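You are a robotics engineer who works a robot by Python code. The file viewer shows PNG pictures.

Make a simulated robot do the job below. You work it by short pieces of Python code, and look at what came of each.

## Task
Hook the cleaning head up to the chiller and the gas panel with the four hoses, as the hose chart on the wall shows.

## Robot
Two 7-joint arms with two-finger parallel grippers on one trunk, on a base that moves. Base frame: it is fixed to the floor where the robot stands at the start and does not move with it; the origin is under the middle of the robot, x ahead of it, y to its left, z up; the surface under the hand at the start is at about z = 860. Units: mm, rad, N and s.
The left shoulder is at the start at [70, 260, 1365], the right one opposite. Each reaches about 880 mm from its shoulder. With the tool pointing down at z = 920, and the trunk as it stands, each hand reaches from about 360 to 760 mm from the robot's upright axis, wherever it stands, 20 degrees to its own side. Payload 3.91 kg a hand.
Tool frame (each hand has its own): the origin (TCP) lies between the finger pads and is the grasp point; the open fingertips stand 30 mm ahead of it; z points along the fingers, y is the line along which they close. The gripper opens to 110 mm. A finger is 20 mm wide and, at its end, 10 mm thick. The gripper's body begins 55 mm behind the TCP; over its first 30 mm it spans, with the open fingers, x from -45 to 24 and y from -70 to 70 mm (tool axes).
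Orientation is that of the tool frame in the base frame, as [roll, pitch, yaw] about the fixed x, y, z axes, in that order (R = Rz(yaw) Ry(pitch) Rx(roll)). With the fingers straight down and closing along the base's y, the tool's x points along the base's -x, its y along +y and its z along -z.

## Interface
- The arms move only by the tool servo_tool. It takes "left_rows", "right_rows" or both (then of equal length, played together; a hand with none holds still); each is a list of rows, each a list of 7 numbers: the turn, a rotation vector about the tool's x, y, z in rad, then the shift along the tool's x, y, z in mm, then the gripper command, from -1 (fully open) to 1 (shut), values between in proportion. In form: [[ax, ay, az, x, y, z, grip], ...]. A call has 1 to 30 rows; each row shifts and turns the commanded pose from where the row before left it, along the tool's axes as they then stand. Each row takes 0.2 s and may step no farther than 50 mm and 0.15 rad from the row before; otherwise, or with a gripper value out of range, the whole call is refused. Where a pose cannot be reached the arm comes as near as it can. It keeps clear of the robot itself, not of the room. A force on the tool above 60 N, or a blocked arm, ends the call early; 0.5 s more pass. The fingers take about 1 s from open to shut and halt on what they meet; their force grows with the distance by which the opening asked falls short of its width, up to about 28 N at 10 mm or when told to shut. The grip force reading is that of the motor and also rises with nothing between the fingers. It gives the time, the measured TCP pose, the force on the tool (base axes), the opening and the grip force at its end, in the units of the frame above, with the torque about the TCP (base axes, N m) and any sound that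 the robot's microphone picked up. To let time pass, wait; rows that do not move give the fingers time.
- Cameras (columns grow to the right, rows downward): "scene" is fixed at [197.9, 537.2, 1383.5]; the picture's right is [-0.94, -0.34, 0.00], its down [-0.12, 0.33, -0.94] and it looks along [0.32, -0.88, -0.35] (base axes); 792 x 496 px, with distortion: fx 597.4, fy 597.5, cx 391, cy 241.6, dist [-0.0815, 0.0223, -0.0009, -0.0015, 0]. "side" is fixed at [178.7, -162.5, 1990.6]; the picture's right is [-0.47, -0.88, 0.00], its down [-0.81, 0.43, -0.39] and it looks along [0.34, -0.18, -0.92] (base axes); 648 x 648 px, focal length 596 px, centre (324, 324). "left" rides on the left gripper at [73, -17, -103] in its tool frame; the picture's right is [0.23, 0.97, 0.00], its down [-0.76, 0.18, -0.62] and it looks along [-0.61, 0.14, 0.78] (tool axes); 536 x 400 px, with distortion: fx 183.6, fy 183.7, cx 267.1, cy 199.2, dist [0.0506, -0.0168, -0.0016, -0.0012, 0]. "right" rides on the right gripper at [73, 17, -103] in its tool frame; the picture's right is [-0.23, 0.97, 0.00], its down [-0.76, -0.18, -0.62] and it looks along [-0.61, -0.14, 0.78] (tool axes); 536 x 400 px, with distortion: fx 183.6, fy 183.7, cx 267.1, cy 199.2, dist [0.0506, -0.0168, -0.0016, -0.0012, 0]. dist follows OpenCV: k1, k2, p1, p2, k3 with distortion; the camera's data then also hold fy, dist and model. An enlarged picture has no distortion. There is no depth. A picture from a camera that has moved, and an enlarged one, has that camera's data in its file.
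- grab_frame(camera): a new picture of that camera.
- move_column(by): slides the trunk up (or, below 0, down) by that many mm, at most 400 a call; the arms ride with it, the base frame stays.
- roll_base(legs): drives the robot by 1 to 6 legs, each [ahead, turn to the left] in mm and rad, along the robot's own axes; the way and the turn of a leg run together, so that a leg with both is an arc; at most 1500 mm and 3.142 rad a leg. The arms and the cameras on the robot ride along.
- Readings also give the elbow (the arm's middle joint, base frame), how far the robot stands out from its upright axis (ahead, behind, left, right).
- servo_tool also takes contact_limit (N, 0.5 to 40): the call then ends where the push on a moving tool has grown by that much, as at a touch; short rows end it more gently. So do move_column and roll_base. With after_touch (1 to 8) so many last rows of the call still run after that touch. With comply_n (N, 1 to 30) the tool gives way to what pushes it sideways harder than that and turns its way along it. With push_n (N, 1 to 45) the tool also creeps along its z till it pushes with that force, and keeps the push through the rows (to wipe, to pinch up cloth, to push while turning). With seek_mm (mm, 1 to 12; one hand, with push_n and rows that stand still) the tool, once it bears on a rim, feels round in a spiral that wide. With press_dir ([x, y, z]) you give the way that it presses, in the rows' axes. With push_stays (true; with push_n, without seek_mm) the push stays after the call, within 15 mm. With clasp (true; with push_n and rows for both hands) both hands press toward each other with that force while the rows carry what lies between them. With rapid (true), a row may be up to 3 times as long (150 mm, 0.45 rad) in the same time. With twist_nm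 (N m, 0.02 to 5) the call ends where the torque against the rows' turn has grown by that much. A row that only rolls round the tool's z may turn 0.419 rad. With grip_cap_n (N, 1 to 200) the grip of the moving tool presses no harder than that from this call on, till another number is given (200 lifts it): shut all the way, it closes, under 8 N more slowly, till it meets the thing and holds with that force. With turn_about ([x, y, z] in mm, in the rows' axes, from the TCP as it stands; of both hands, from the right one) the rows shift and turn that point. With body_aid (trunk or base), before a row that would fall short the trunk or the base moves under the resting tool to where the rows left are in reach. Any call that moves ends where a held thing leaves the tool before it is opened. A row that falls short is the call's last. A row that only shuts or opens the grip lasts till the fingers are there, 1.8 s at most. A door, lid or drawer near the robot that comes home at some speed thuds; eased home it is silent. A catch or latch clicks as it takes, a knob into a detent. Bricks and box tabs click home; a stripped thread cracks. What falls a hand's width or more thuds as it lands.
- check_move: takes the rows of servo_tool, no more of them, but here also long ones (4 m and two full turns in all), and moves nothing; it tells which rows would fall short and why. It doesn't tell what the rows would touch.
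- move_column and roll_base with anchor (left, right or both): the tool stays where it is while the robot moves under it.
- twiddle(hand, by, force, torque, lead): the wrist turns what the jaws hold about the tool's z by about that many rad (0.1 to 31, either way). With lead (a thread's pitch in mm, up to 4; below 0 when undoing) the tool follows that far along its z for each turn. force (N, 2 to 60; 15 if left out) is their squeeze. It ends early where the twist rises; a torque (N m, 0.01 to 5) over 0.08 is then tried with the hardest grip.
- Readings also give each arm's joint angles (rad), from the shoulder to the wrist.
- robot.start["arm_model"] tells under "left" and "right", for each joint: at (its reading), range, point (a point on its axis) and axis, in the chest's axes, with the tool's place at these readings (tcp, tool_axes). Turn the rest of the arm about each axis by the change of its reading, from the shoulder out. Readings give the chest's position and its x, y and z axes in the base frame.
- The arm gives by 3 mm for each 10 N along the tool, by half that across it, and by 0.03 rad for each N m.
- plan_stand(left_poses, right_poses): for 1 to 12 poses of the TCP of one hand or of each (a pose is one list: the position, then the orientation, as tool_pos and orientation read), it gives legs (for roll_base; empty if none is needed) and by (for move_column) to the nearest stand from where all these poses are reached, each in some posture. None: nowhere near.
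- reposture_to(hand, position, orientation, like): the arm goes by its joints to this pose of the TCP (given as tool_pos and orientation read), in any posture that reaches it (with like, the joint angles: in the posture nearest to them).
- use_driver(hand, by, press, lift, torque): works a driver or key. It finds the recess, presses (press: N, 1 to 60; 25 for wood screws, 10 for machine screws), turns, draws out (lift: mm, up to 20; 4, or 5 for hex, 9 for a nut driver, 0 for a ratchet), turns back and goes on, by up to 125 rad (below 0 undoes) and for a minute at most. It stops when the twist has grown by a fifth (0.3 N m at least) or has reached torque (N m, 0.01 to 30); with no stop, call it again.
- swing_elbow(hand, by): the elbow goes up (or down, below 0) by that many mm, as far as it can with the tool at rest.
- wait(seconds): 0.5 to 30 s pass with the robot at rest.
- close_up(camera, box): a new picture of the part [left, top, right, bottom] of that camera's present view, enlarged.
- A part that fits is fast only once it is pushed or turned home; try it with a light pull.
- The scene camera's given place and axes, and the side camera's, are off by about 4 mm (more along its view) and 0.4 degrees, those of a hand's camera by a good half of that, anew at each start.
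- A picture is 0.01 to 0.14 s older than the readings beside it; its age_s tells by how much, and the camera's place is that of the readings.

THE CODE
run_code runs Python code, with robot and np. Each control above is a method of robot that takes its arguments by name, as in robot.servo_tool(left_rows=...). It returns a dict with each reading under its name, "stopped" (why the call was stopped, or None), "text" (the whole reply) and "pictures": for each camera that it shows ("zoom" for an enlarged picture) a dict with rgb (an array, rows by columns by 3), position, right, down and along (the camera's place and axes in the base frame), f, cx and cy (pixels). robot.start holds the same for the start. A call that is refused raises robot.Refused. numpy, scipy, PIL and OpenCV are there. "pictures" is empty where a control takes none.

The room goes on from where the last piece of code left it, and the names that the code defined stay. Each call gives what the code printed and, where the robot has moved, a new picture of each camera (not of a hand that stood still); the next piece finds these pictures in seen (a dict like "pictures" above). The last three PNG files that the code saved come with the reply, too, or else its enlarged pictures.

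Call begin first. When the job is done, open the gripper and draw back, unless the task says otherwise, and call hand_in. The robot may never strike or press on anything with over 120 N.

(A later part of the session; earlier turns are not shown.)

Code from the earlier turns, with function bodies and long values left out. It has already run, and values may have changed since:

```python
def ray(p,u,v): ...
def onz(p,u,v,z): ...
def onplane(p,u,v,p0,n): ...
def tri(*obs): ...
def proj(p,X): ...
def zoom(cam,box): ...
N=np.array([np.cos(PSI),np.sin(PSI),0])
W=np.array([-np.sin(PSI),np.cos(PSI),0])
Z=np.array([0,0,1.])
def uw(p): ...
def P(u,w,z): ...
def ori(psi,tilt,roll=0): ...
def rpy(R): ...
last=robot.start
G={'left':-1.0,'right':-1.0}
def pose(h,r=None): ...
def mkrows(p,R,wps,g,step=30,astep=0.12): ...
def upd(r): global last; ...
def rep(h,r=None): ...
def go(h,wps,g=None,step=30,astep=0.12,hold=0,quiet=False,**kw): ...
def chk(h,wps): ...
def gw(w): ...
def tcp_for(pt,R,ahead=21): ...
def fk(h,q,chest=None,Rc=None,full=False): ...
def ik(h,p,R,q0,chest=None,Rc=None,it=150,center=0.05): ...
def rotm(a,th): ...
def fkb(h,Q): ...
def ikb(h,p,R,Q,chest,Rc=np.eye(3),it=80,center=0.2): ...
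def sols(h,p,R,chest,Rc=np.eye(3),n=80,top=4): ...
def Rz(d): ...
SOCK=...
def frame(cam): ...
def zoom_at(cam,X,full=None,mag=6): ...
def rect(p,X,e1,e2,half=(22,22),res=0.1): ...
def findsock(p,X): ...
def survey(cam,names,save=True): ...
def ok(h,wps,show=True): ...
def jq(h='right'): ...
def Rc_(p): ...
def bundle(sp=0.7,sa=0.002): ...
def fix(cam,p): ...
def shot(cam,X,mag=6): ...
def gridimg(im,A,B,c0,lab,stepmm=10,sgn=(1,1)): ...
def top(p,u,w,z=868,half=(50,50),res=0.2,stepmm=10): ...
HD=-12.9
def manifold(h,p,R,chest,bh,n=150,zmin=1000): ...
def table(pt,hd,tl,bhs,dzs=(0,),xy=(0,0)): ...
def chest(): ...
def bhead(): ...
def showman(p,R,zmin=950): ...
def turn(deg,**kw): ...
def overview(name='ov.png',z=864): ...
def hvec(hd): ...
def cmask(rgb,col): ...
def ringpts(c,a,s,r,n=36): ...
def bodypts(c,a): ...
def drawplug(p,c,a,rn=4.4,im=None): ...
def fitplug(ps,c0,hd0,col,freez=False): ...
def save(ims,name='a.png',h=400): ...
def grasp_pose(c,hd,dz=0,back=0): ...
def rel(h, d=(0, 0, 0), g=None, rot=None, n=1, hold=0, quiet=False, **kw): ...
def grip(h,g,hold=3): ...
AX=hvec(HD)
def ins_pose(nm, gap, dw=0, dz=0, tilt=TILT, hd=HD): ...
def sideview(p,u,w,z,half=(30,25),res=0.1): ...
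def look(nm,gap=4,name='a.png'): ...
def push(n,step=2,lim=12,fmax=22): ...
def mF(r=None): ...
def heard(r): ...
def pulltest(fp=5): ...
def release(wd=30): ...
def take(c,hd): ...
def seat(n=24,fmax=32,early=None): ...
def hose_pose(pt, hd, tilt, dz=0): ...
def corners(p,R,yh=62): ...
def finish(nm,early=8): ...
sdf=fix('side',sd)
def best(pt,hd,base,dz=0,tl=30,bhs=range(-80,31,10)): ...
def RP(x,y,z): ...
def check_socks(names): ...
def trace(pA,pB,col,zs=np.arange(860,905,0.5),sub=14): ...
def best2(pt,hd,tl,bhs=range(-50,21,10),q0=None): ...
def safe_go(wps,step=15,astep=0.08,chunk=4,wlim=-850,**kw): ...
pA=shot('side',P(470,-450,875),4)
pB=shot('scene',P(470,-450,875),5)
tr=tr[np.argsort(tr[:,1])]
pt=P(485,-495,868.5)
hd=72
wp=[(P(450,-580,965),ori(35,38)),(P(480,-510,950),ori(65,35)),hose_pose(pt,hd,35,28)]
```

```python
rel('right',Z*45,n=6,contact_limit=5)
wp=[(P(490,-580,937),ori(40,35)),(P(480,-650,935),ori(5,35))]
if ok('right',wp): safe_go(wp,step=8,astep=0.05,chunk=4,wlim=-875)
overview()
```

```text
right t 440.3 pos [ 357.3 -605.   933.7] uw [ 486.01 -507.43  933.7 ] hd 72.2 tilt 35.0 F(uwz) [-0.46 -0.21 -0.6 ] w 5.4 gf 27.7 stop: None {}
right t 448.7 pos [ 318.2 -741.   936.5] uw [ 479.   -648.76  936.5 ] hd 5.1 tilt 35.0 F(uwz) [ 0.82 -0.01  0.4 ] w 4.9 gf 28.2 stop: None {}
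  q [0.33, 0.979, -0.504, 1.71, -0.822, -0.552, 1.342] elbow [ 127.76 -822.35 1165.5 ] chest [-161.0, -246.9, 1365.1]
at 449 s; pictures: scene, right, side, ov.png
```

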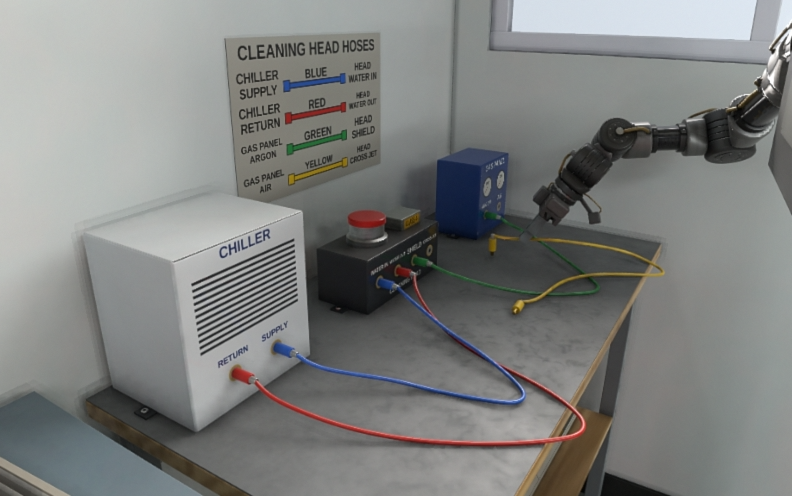

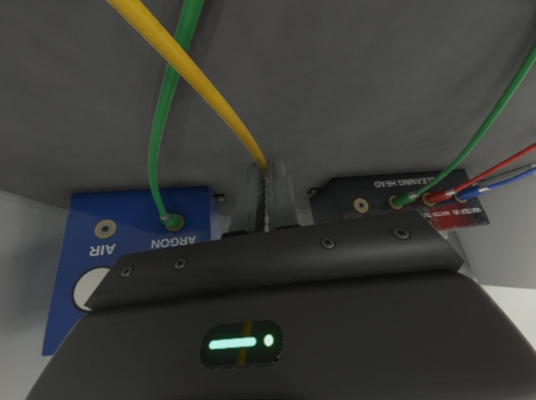

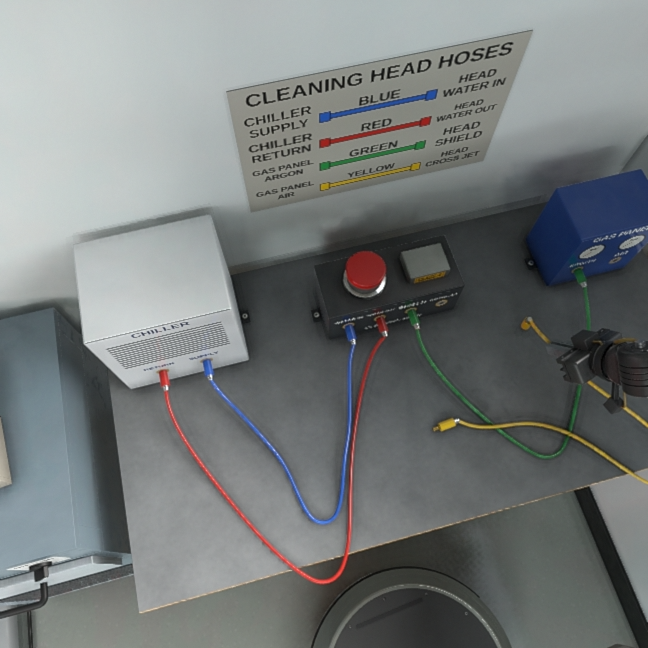

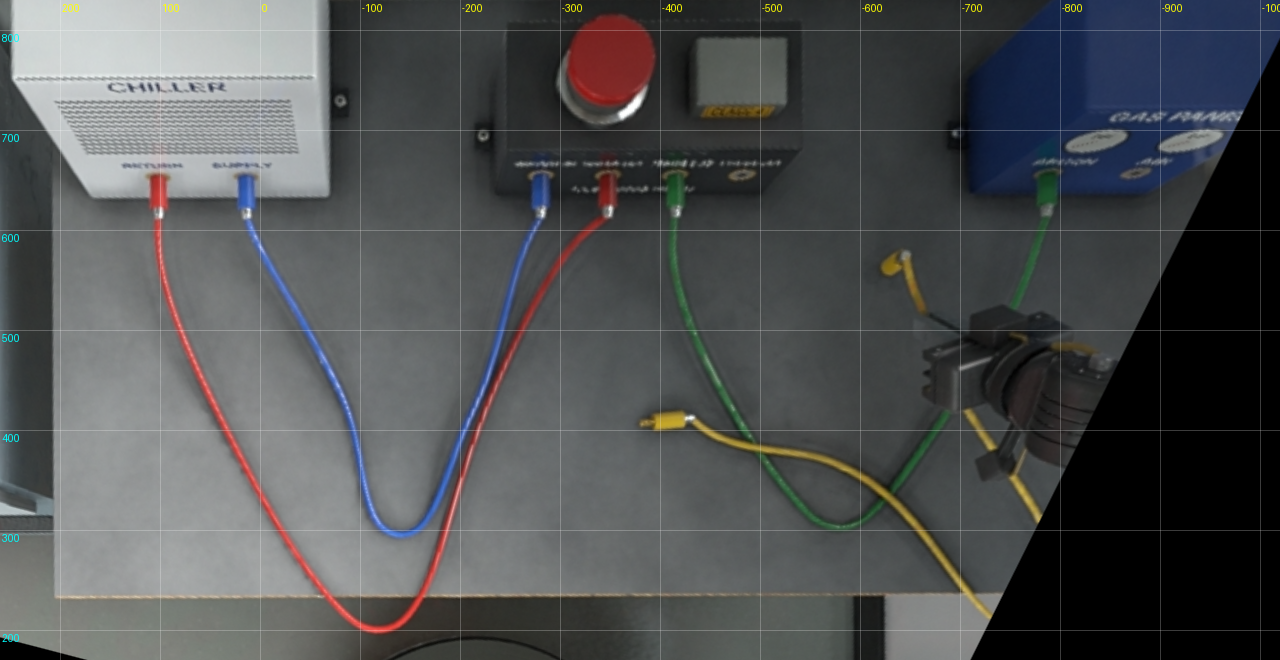

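```python
rel('right',N*40+Z*5,n=6,quiet=True)
rel('right',-Z*16,n=4,hold=1);s1=shot('scene',P(580,-620,880),6)['rgb']
rel('right',-N*25-Z*10,n=6,hold=1,quiet=True);s2=shot('scene',P(580,-620,880),6)['rgb']
rel('right',-N*25-Z*18,n=6,hold=1);s3=shot('scene',P(580,-620,880),6)['rgb'];jq()
save([s1,s2,s3],h=330)
```

```text
right t 453.3 pos [ 358.3 -751.4  924.8] uw [ 520.42 -649.73  924.8 ] hd 5.1 tilt 35.0 F(uwz) [ 0.91 -0.81 -0.1 ] w 4.9 gf 27.7 stop: None {}
right t 456.6 pos [ 309.3 -738.7  898.1] uw [ 469.81 -648.55  898.1 ] hd 5.0 tilt 35.0 F(uwz) [0.07 0.12 0.7 ] w 4.9 gf 28.5 stop: None {}
  q [0.262, 0.946, -0.522, 1.651, -0.698, -0.536, 1.232] elbow [ 117.7  -812.29 1144.1 ] chest [-160.7, -246.8, 1365.1]
at 457 s; pictures: scene, right, side, a.png
```

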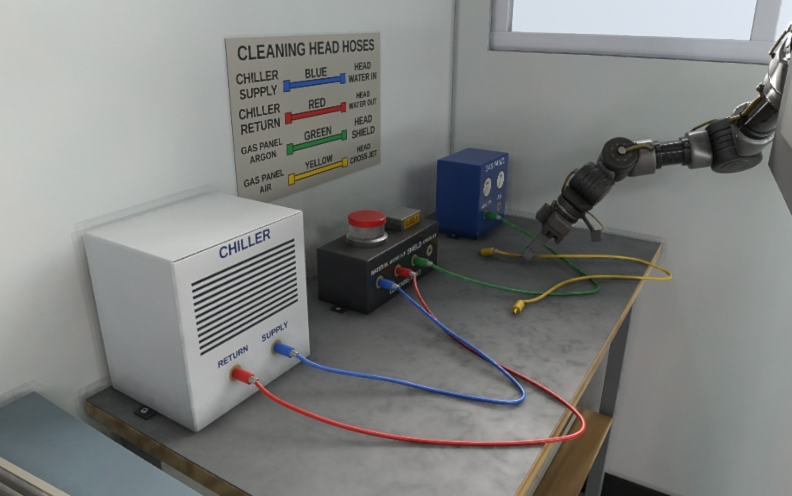

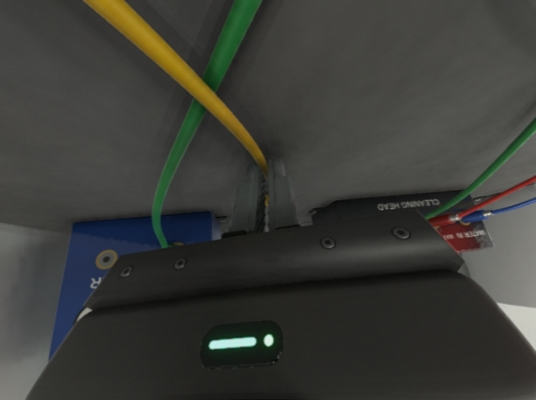

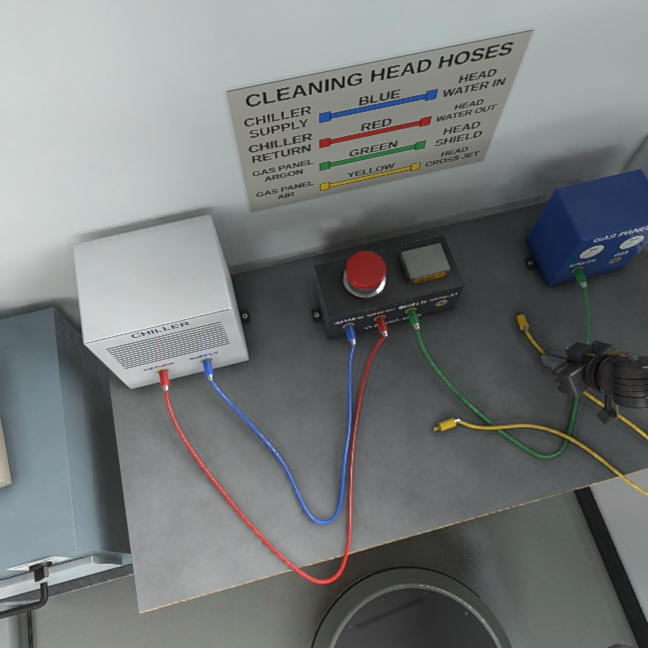

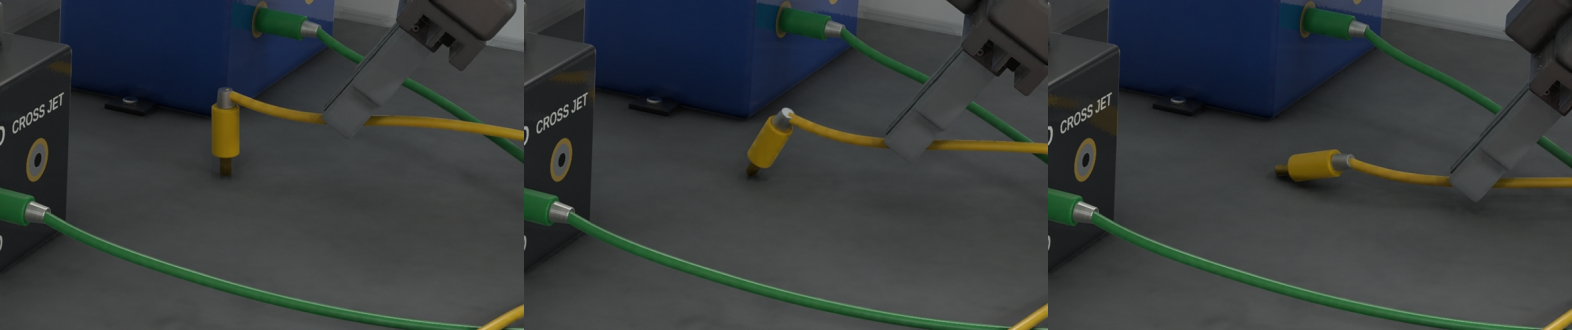

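```python
rel('right',-Z*3,n=2,quiet=True);grip('right',gw(26));rel('right',Z*50,n=5,hold=2);jq()
c0=onz(fix('side',frame('side')),522,322,870);print(uw(c0))
pA,pB,pC=shot('side',c0,6),shot('scene',c0,6),shot('right',c0,4)
u,w,z=uw(c0)
save([top(pA,u,w,870,half=(35,45),res=0.15),sideview(pB,u,w,875,half=(45,35),res=0.15),pC['rgb']],h=500)
```

```text
right t 458.4 pos [ 308.8 -739.7  894.8] uw [ 469.55 -649.64  894.8 ] hd 5.0 tilt 34.8 F(uwz) [-0.85  0.11 -0.5 ] w 26.1 gf 0.1 stop: None {}
right t 459.9 pos [ 307.2 -739.6  943.5] uw [ 467.97 -649.91  943.5 ] hd 5.0 tilt 34.8 F(uwz) [ 0.47 -0.71 -0.2 ] w 26.1 gf 0.1 stop: None {}
  q [0.304, 1.004, -0.482, 1.761, -0.84, -0.562, 1.377] elbow [ 121.   -826.81 1170.  ] chest [-160.8, -246.9, 1365.1]
[ 570.26 -625.45  870.  ]
at 460 s; pictures: scene, right, side, a.png
```

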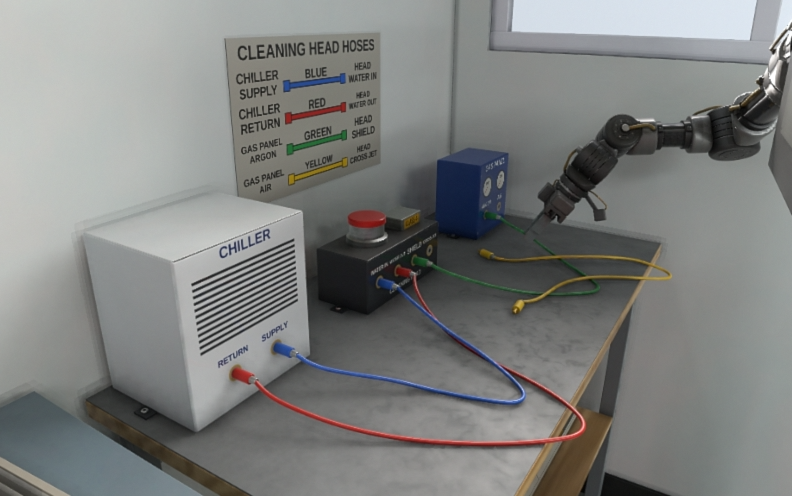

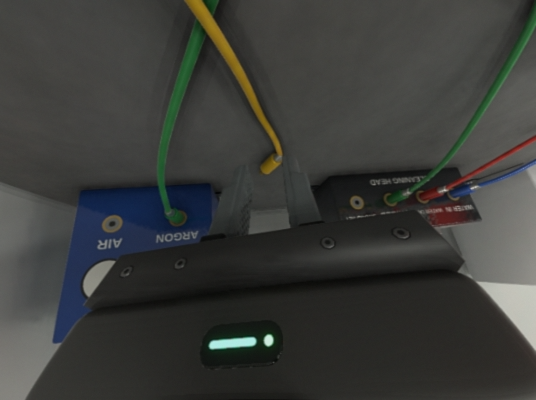

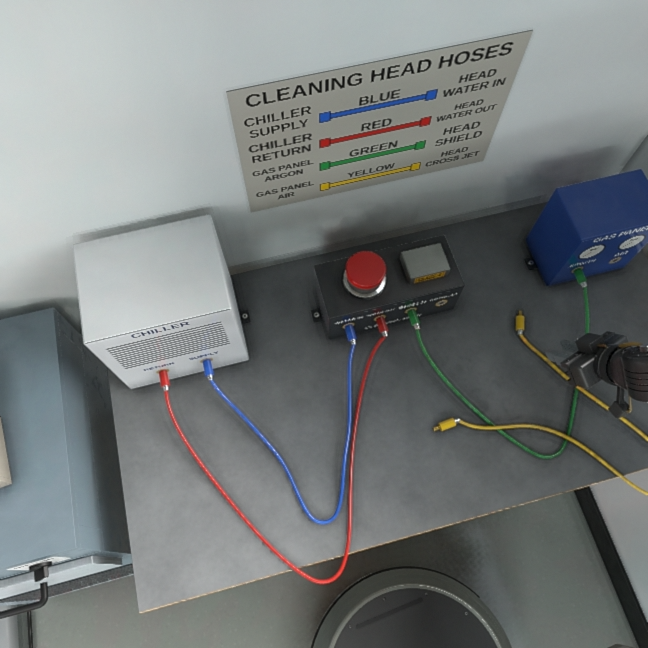

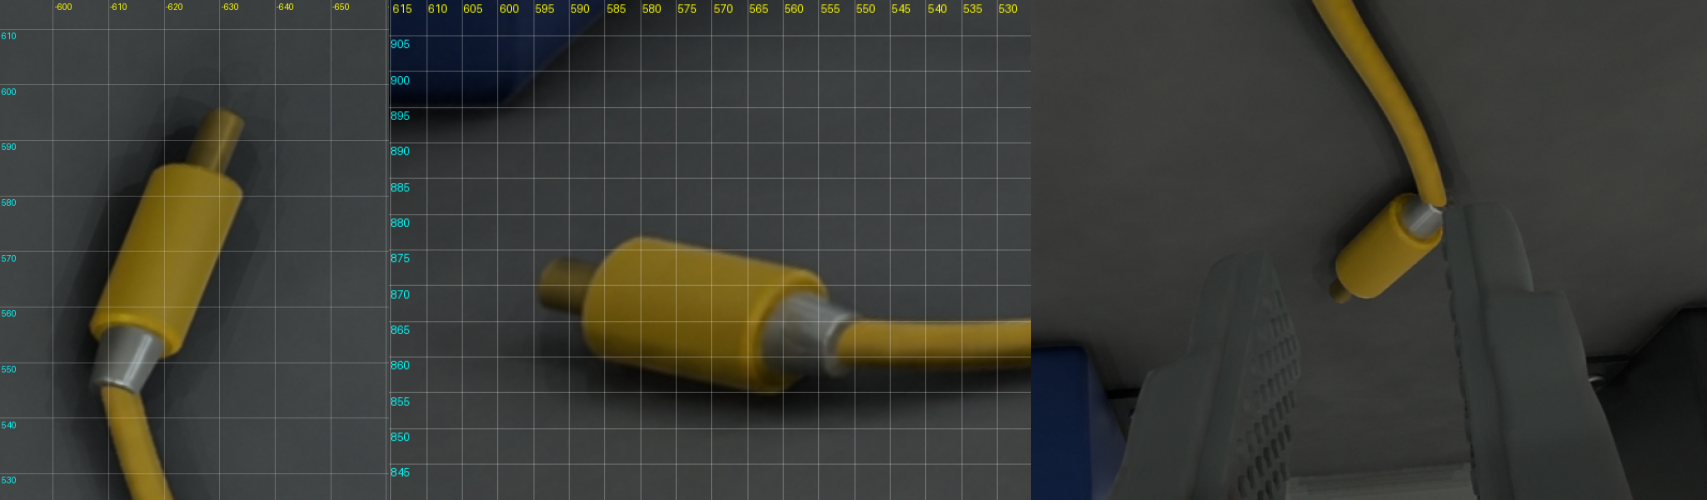

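```python
c0=P(568,-619,868)
c,hd,ims=fitplug([shot('side',c0,6),shot('scene',c0,6)],c0,-36,'yellow')
wp=[(P(520,-620,945),ori(-25,30)),grasp_pose(c,hd,28,10)]
if np.linalg.norm(c-c0)<6 and ok('right',wp+[grasp_pose(c,hd)]):
    G['right']=gw(32)
    if safe_go(wp,step=10,astep=0.07,chunk=4,wlim=-875):
        c1,h1,i2=fitplug([shot('right',c,4)],c,hd,'yellow');ims+=i2
        go('right',[grasp_pose(c,hd,15)],step=4,hold=1,contact_limit=4)
        if take(c,hd): rel('right',Z*70,n=7);jq()
save(ims)
```

```text
fit [ 571.43 -621.82  868.  ] hd -38.3 [] rms 1.63
right t 463.8 pos [ 396.8 -719.9  921.9] uw [ 550.71 -610.27  921.9 ] hd -38.2 tilt 29.7 F(uwz) [ 0.43 -0.52 -0.5 ] w 31.9 gf 0.1 stop: None {}
  q [0.611, 0.613, -0.534, 1.395, -1.059, -1.131, 1.983] elbow [ 224.4  -711.05 1122.1 ] chest [-160.1, -248.3, 1364.8]
fit [ 578.63 -626.25  868.  ] hd -37.9 [] rms 2.21
right t 465.2 pos [ 404.1 -728.7  905.9] uw [ 559.82 -617.17  905.9 ] hd -38.6 tilt 30.1 F(uwz) [ 0.34 -0.13  0.3 ] w 31.9 gf 0.1 stop: None {}
touch [ 557.35 -613.64  889.9 ] True
  q [0.625, 0.632, -0.672, 1.316, -0.85, -1.051, 1.885] elbow [ 225.78 -710.82 1122.2 ] chest [-161.2, -249.2, 1365.8]
right t 470.5 pos [ 402.1 -725.4  891.1] uw [ 557.12 -614.41  891.1 ] hd -38.1 tilt 30.2 F(uwz) [-0.19 -0.05  0.4 ] w 14.7 gf 27.7 stop: None {}
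right t 472.4 pos [ 400.3 -727.4  962.4] uw [ 555.83 -616.77  962.4 ] hd -38.1 tilt 30.2 F(uwz) [-0.6  -0.96 -0.2 ] w 14.7 gf 28.2 stop: None {}
  q [0.663, 0.595, -0.435, 1.419, -1.302, -1.18, 2.108] elbow [ 240.68 -706.92 1129.  ] chest [-160.9, -249.3, 1365.8]
at 472 s; pictures: scene, right, side, a.png
```

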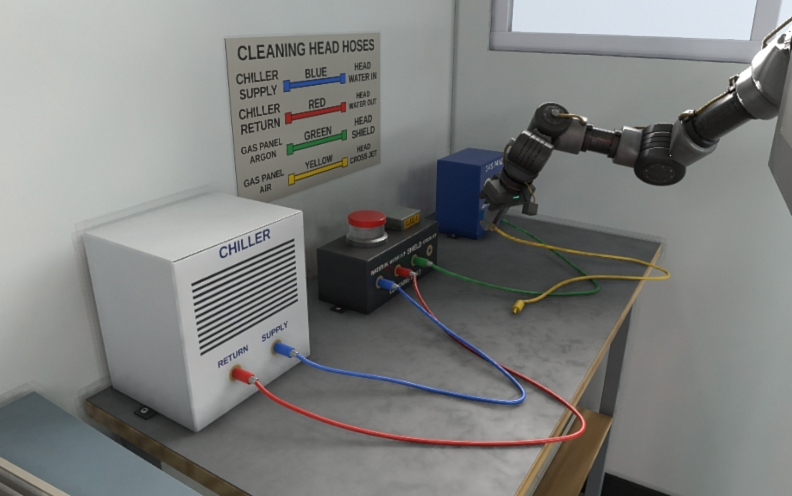

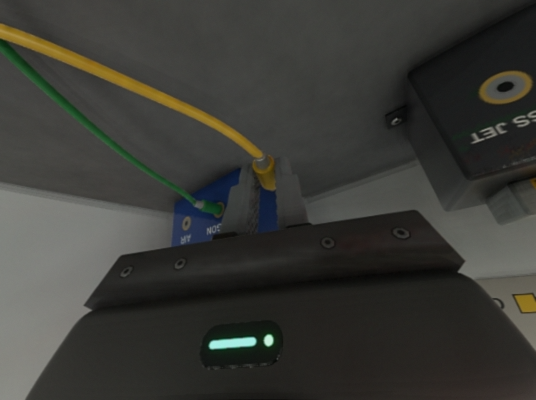

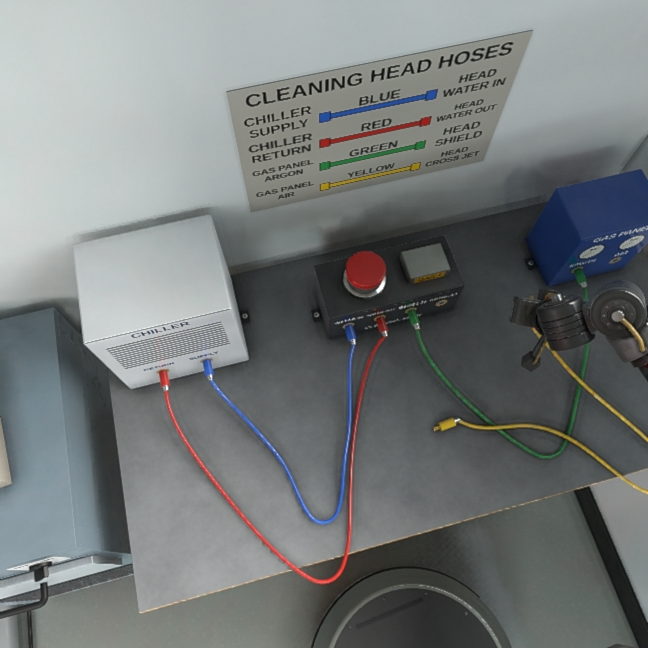

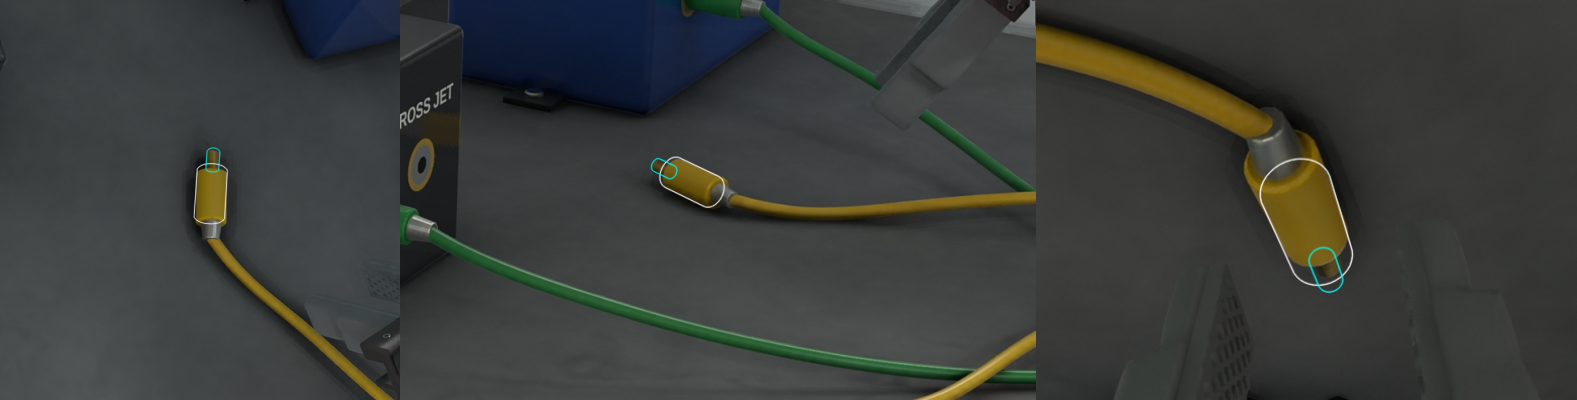

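```python
def armpts():
    p,R,pts,axs=fk('right',last['right_joint angles'],full=True);print('  elbow',uw(pts[3]).round(),'j5',uw(pts[4]).round(),'j6',uw(pts[5]).round())
safe_go([(P(540,-660,975),ori(-18,30))],step=10,astep=0.06)
r=upd(robot.swing_elbow(hand='right',by=-55));print(heard(r));rep('right');jq();armpts()
wp=[(P(540,-760,975),ori(HD,30))]
if ok('right',wp+[(P(540,-842,965),ori(HD,30)),ins_pose('air',30),ins_pose('air',-22)]): safe_go(wp,step=10,astep=0.06);armpts()
```

```text
right t 474.3 pos [ 376.2 -765.   972.3] uw [ 540.95 -658.88  972.3 ] hd -18.3 tilt 30.3 F(uwz) [ 0.72 -0.86 -0.7 ] w 14.7 gf 27.9 stop: None {}
  q [0.588, 0.787, -0.424, 1.518, -1.197, -0.864, 1.742] elbow [ 202.2  -766.17 1151.3 ] chest [-161.4, -248.0, 1364.9]
[]
right t 475.6 pos [ 377.3 -764.1  973.2] uw [ 541.81 -657.75  973.2 ] hd -18.3 tilt 29.8 F(uwz) [-0.32 -0.38 -0.2 ] w 14.7 gf 28.1 stop: None {}
  q [0.496, 0.578, -0.014, 1.475, -1.346, -1.079, 1.511] elbow [ 197.28 -712.37 1100.5 ] chest [-160.4, -246.7, 1363.5]
  elbow [ 198. -713. 1100.] j5 [ 422. -715. 1167.] j6 [ 449. -649. 1137.]
right t 479.1 pos [ 353.  -863.8  975.2] uw [ 540.92 -760.37  975.2 ] hd -12.9 tilt 30.3 F(uwz) [ 0.96  0.74 -1.5 ] w 14.7 gf 27.8 stop: None {}
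  q [0.459, 0.749, 0.056, 1.309, -1.234, -0.819, 1.201] elbow [ 174.04 -767.43 1132.4 ] chest [-160.5, -248.6, 1365.3]
  elbow [ 176. -770. 1132.] j5 [ 401. -816. 1176.] j6 [ 445. -763. 1140.]
at 479 s; pictures: scene, right, side
```

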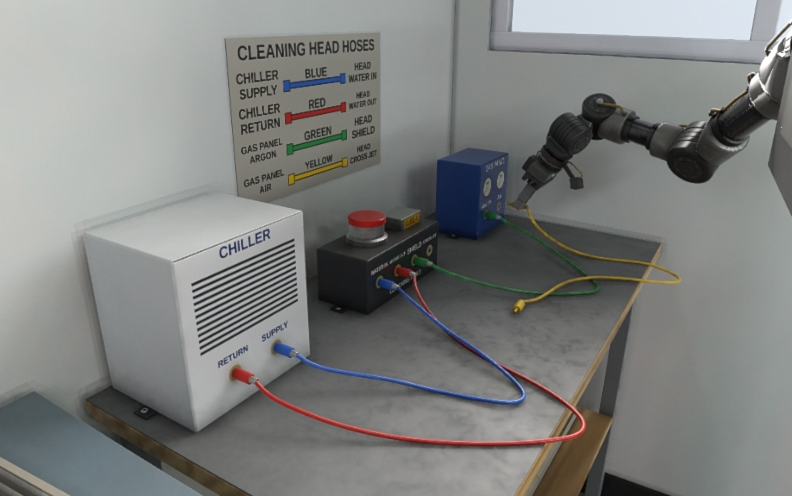

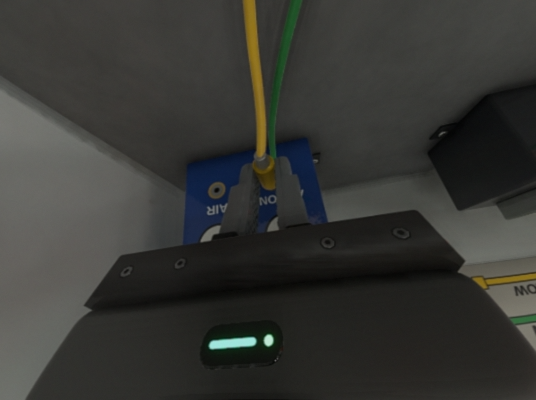

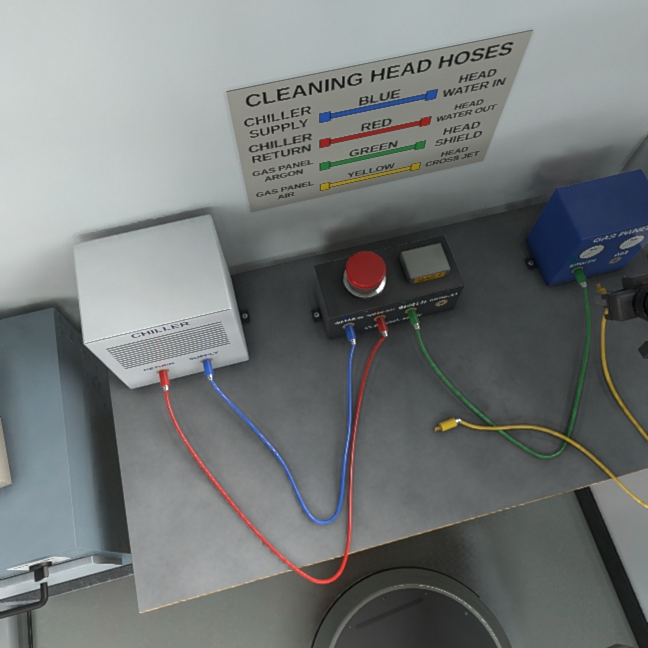

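```python
r=upd(robot.swing_elbow(hand='right',by=-60));print(heard(r));rep('right');jq();armpts()
fr=fix('right',frame('right'))
for uv in ((20,92),(100,142),(170,190)): print(uw(onz(fr,*uv,860)))
```

```text
[]
right t 480.6 pos [ 353.3 -863.5  975.3] uw [ 541.15 -760.01  975.3 ] hd -12.9 tilt 30.1 F(uwz) [-0.18  1.19 -0.4 ] w 14.7 gf 28.0 stop: None {}
  q [0.539, 0.316, 0.785, 1.307, -1.236, -1.384, 0.517] elbow [ 212.47 -645.74 1074.3 ] chest [-160.1, -248.0, 1363.9]
  elbow [ 212. -645. 1073.] j5 [ 381. -800. 1118.] j6 [ 446. -762. 1139.]
[ 502.32 -951.23  860.  ]
[ 568.9  -951.24  860.  ]
[ 704.32 -963.74  860.  ]
at 481 s; pictures: scene, side
```

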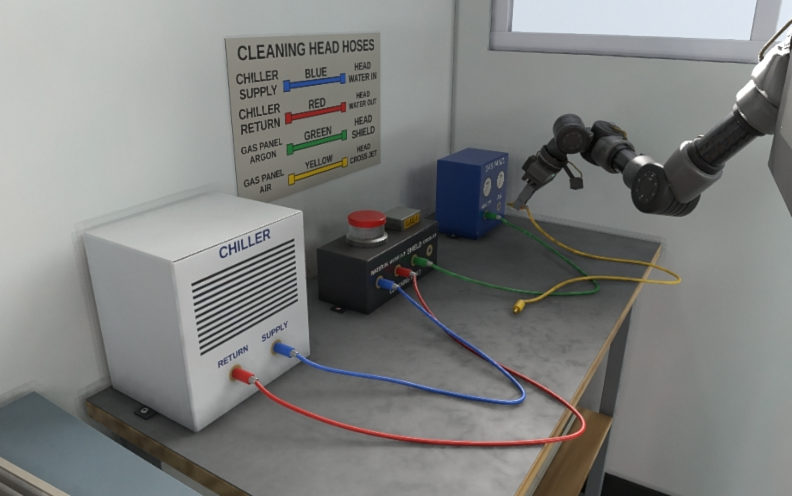

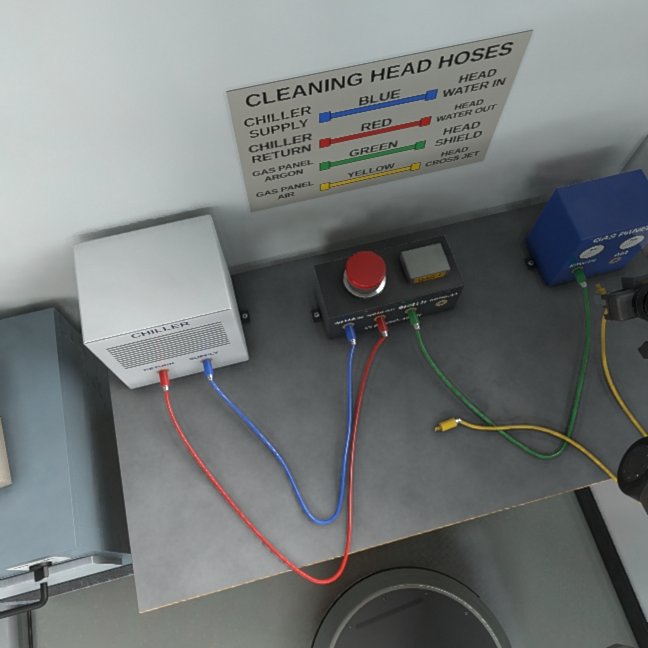

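```python
wp=[(P(550,-810,965),ori(HD,30))]
if ok('right',wp+[ins_pose('air',26),ins_pose('air',-22)]) and safe_go(wp,step=8,contact_limit=6):
    armpts()
    if safe_go([ins_pose('air',26)],step=6,contact_limit=6):
        armpts();rel('right',hold=2,quiet=True);look('air',24);print(uw(SOCK['air']))
```

```text
right t 483.7 pos [ 349.5 -914.4  964.4] uw [ 549.07 -810.43  964.4 ] hd -13.0 tilt 29.8 F(uwz) [ 0.19  0.05 -1.  ] w 14.7 gf 28.0 stop: None {}
  q [0.534, 0.449, 0.7, 1.134, -1.08, -1.243, 0.403] elbow [ 206.72 -687.36 1093.3 ] chest [-161.1, -248.3, 1364.7]
  elbow [ 206. -690. 1091.] j5 [ 383. -840. 1117.] j6 [ 454. -811. 1129.]
right t 486.4 pos [ 363.  -950.4  940.9] uw [ 570.43 -842.4   940.9 ] hd -12.7 tilt 30.5 F(uwz) [ 0.21  0.87 -0.7 ] w 14.7 gf 27.8 stop: None {}
  q [0.571, 0.545, 0.565, 0.901, -0.859, -1.054, 0.236] elbow [ 211.34 -716.26 1113.7 ] chest [-161.0, -248.2, 1364.7]
  elbow [ 212. -717. 1114.] j5 [ 398. -859. 1105.] j6 [ 473. -843. 1105.]
[ 636.5 -842.4  914.6]
at 487 s; pictures: scene, right, side, a.png
```

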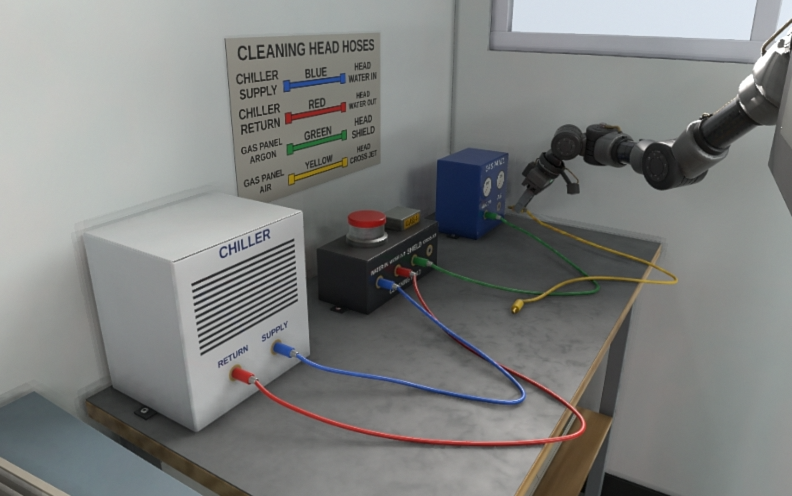

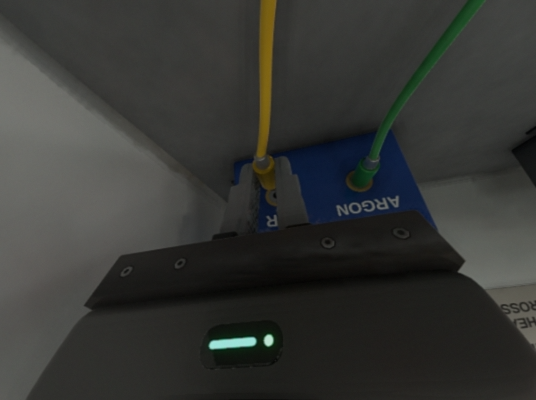

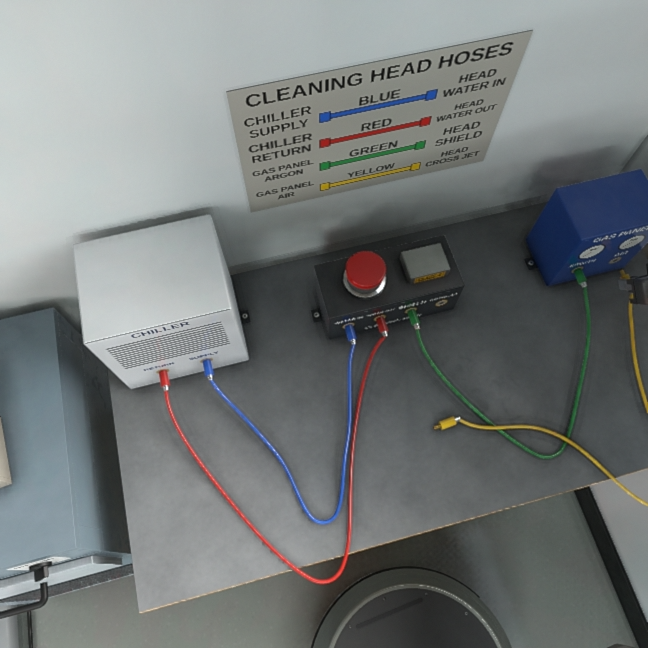

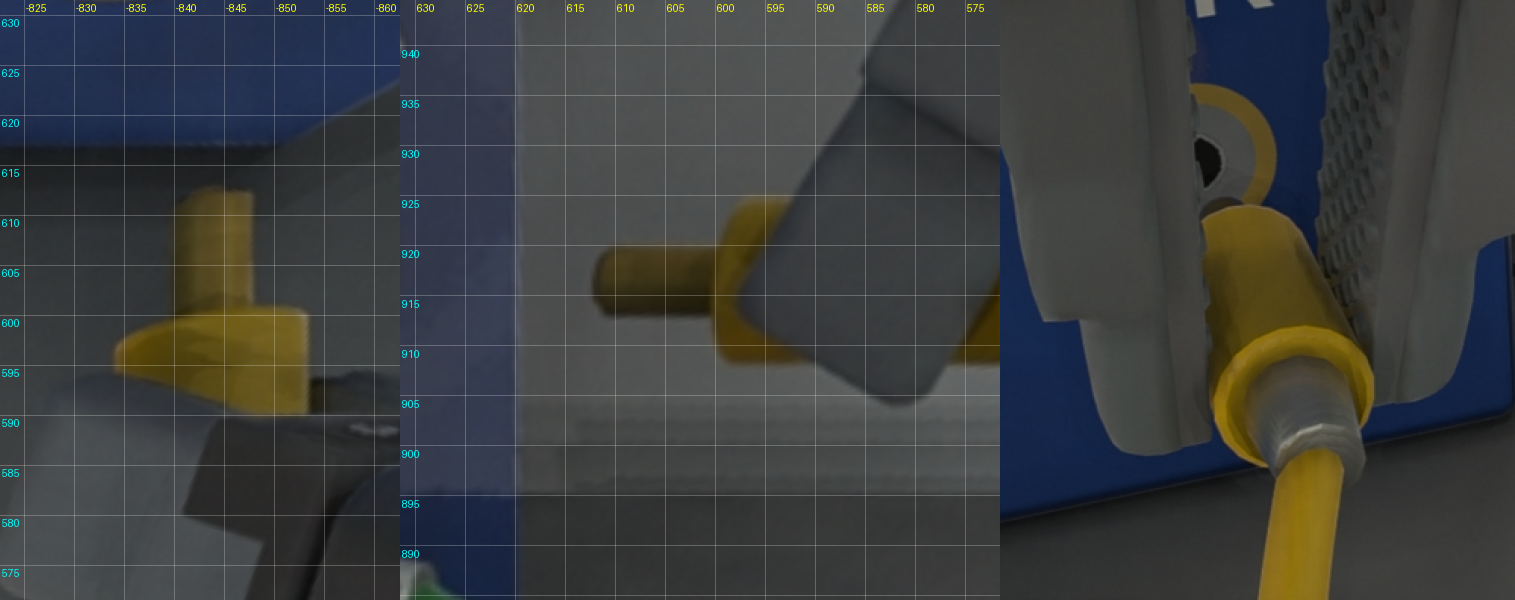

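```python
rel('right',AX*21-Z*2.2+W*0.3,n=5,hold=2);jq();look('air',4);
```

```text
right t 488.7 pos [ 382.6 -955.4  937.8] uw [ 590.66 -842.79  937.8 ] hd -12.7 tilt 30.4 F(uwz) [-0.14  0.58  0.5 ] w 14.7 gf 27.7 stop: None {}
  q [0.642, 0.562, 0.485, 0.771, -0.754, -0.997, 0.164] elbow [ 228.56 -716.54 1132.7 ] chest [-161.2, -248.0, 1364.7]
at 489 s; pictures: scene, right, side, a.png
```

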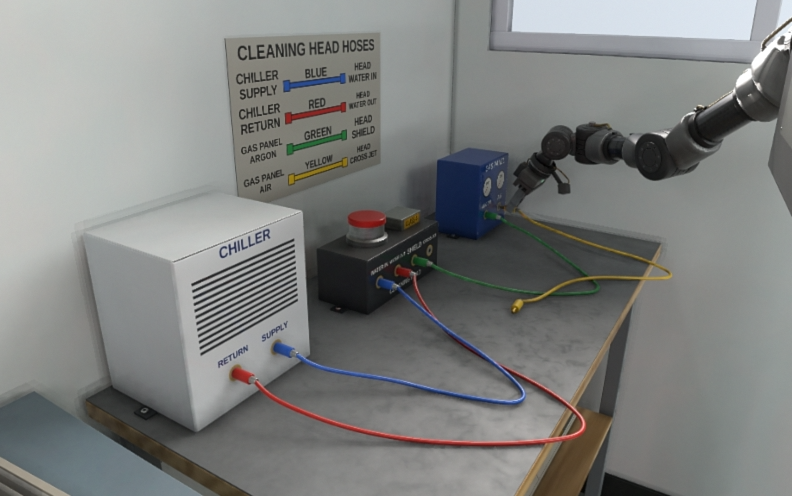

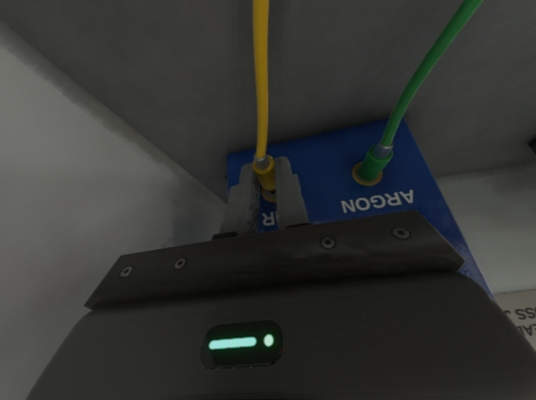

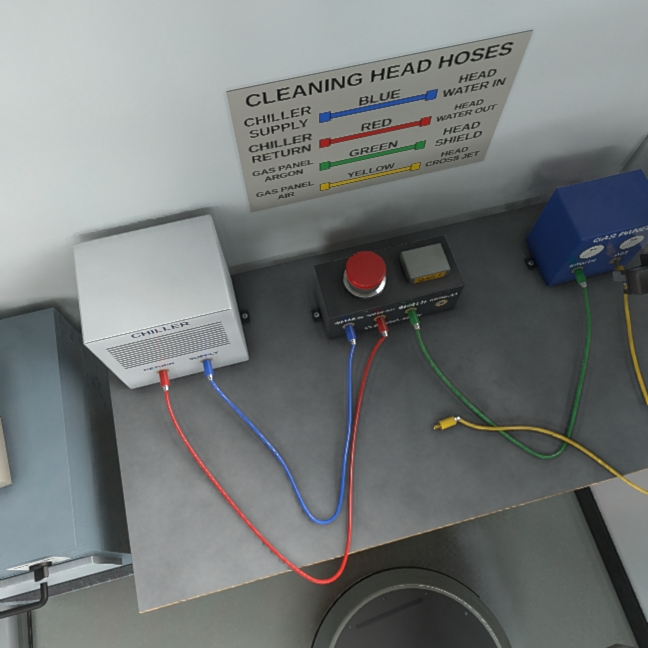

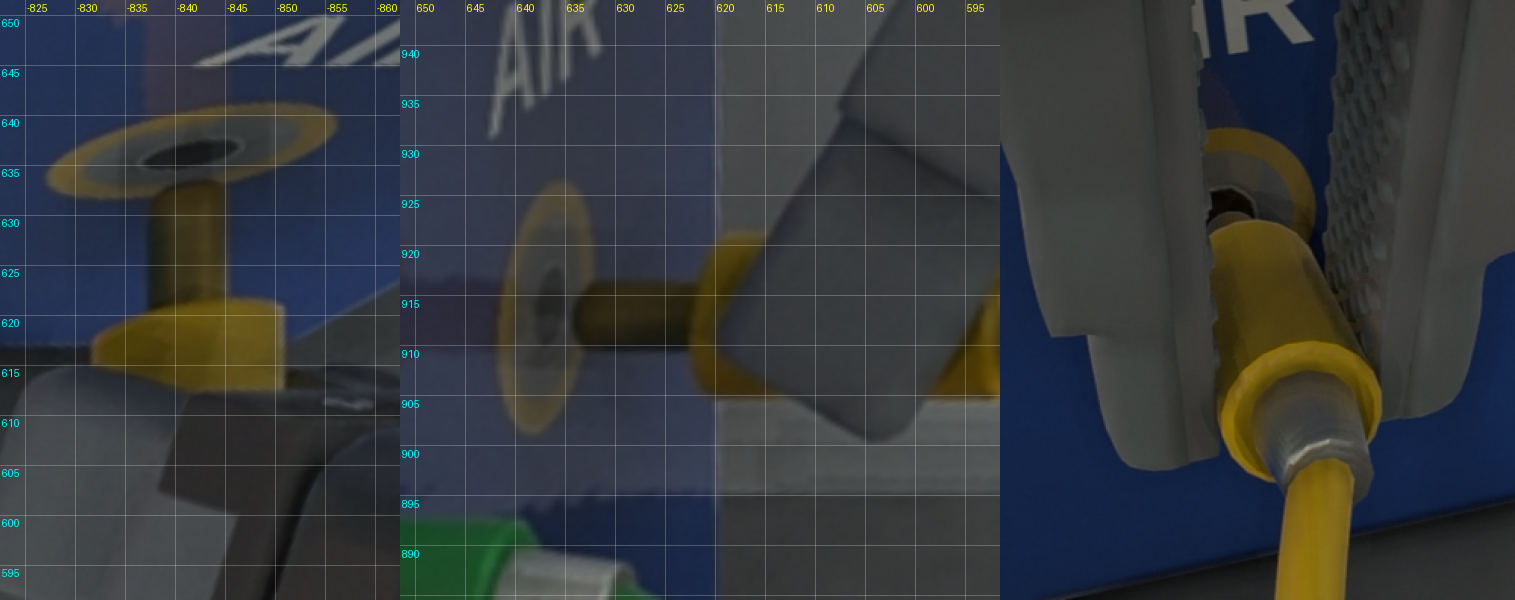

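```python
rel('right',Z*0.9,hold=2);print(finish('air',6));jq();armpts()
```

```text
right t 489.4 pos [ 382.9 -955.2  938.6] uw [ 590.9  -842.53  938.6 ] hd -12.7 tilt 30.4 F(uwz) [ 0.48 -0.3  -0.7 ] w 14.7 gf 28.0 stop: None {}
 3.2 [ 594.06 -842.4   938.2 ] F [ 0.1  -0.01 -0.5 ] w 14.7 []
 5.7 [ 596.6  -842.73  938.5 ] F [-0.71 -0.38 -0.2 ] w 14.7 []
 5.9 [ 596.85 -843.8   939.  ] F [-2.41  0.68 -2.02] w 14.7 []
 7.4 [ 598.3  -842.54  937.9 ] F [-3.04  0.42 -2.06] w 14.7 []
 10.1 [ 600.98 -841.7   938.2 ] F [-4.01  0.97 -0.73] w 14.7 []
 11.9 [ 602.84 -842.19  938.5 ] F [-4.63  0.91 -0.35] w 14.7 []
 11.7 [ 602.58 -841.95  938.7 ] F [-7.78  1.23 -2.13] w 14.7 []
 12.1 [ 602.99 -841.95  938.8 ] F [-9.56  0.41 -1.59] w 14.7 []
 13.3 [ 604.26 -843.4   938.1 ] F [-12.65   1.21  -1.9 ] w 14.7 []
 17.4 [ 608.34 -842.85  938.5 ] F [-14.38   1.74  -1.95] w 14.7 ['heard: snap']
 pull [ 608.24 -842.88  938.3 ] [-6.36  0.11 -2.59] []
 pull [ 608.14 -842.9   938.2 ] [-4.18  0.8  -2.33] []
 pull [ 608.12 -842.8   938.1 ] [-1.07  0.26 -2.41] []
 pull [ 608.02 -842.83  938.  ] [ 2.32 -0.71 -1.99] []
 pull [ 607.47 -842.65  938.6 ] [ 4.73  0.16 -1.88] []
 pull [ 607.47 -842.65  938.5 ] [ 7.27 -0.57 -2.3 ] []
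 rest [ 1.14  0.71 -1.8 ]
right t 508.9 pos [ 397.8 -958.3  940. ] uw [ 606.12 -842.14  940.  ] hd -12.8 tilt 30.0 F(uwz) [ 0.8  -0.33  0.6 ] w 29.5 gf 0.0 stop: None {}
right t 510.2 pos [ 371.9 -951.8  983.2] uw [ 579.42 -841.73  983.2 ] hd -12.8 tilt 30.1 F(uwz) [-0.68  0.25  0.  ] w 29.5 gf 0.0 stop: None {}
right t 511.0 pos [ 353.5 -949.7 1005.3] uw [ 561.02 -843.89 1005.3 ] hd -12.7 tilt 30.4 F(uwz) [-0.17  0.27  0.  ] w 29.5 gf 0.2 stop: None {}
True
  q [0.639, 0.527, 0.724, 1.03, -1.141, -1.272, 0.396] elbow [ 227.5  -712.89 1126.3 ] chest [-160.3, -247.7, 1364.9]
  elbow [ 227. -713. 1125.] j5 [ 395. -873. 1154.] j6 [ 465. -844. 1169.]
at 511 s; pictures: scene, right, side, b.png
```

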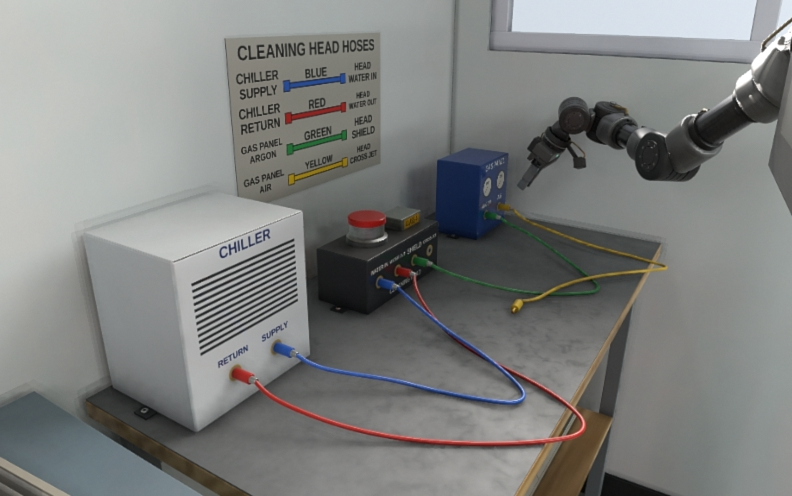

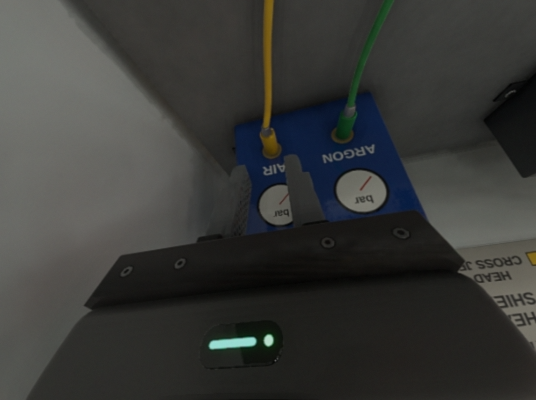

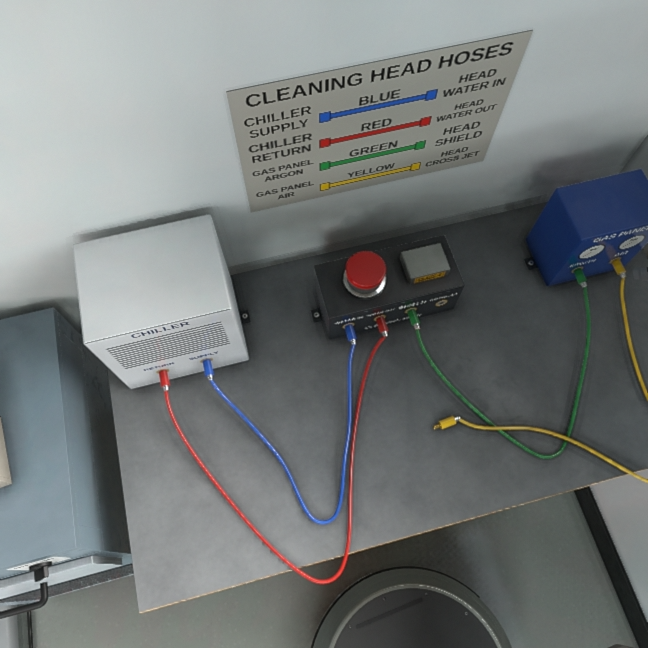

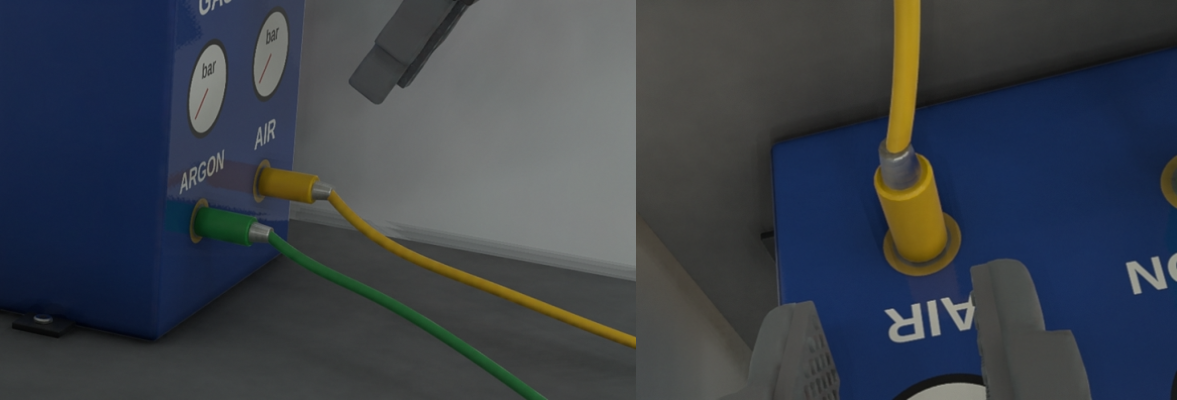

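```python
c0=onz(sdf,447,425,869);print(uw(c0));u,w,z=uw(c0)
pA,pB=shot('side',c0,6),shot('scene',c0,6)
save([top(pA,u,w,868,half=(45,35),res=0.15),pA['rgb'],pB['rgb']],h=500)
print(pA['rgb'].shape,pB['rgb'].shape)
```

```text
[ 407.06 -407.32  869.  ]
(648, 648, 3) (498, 792, 3)
at 511 s; pictures: a.png
```

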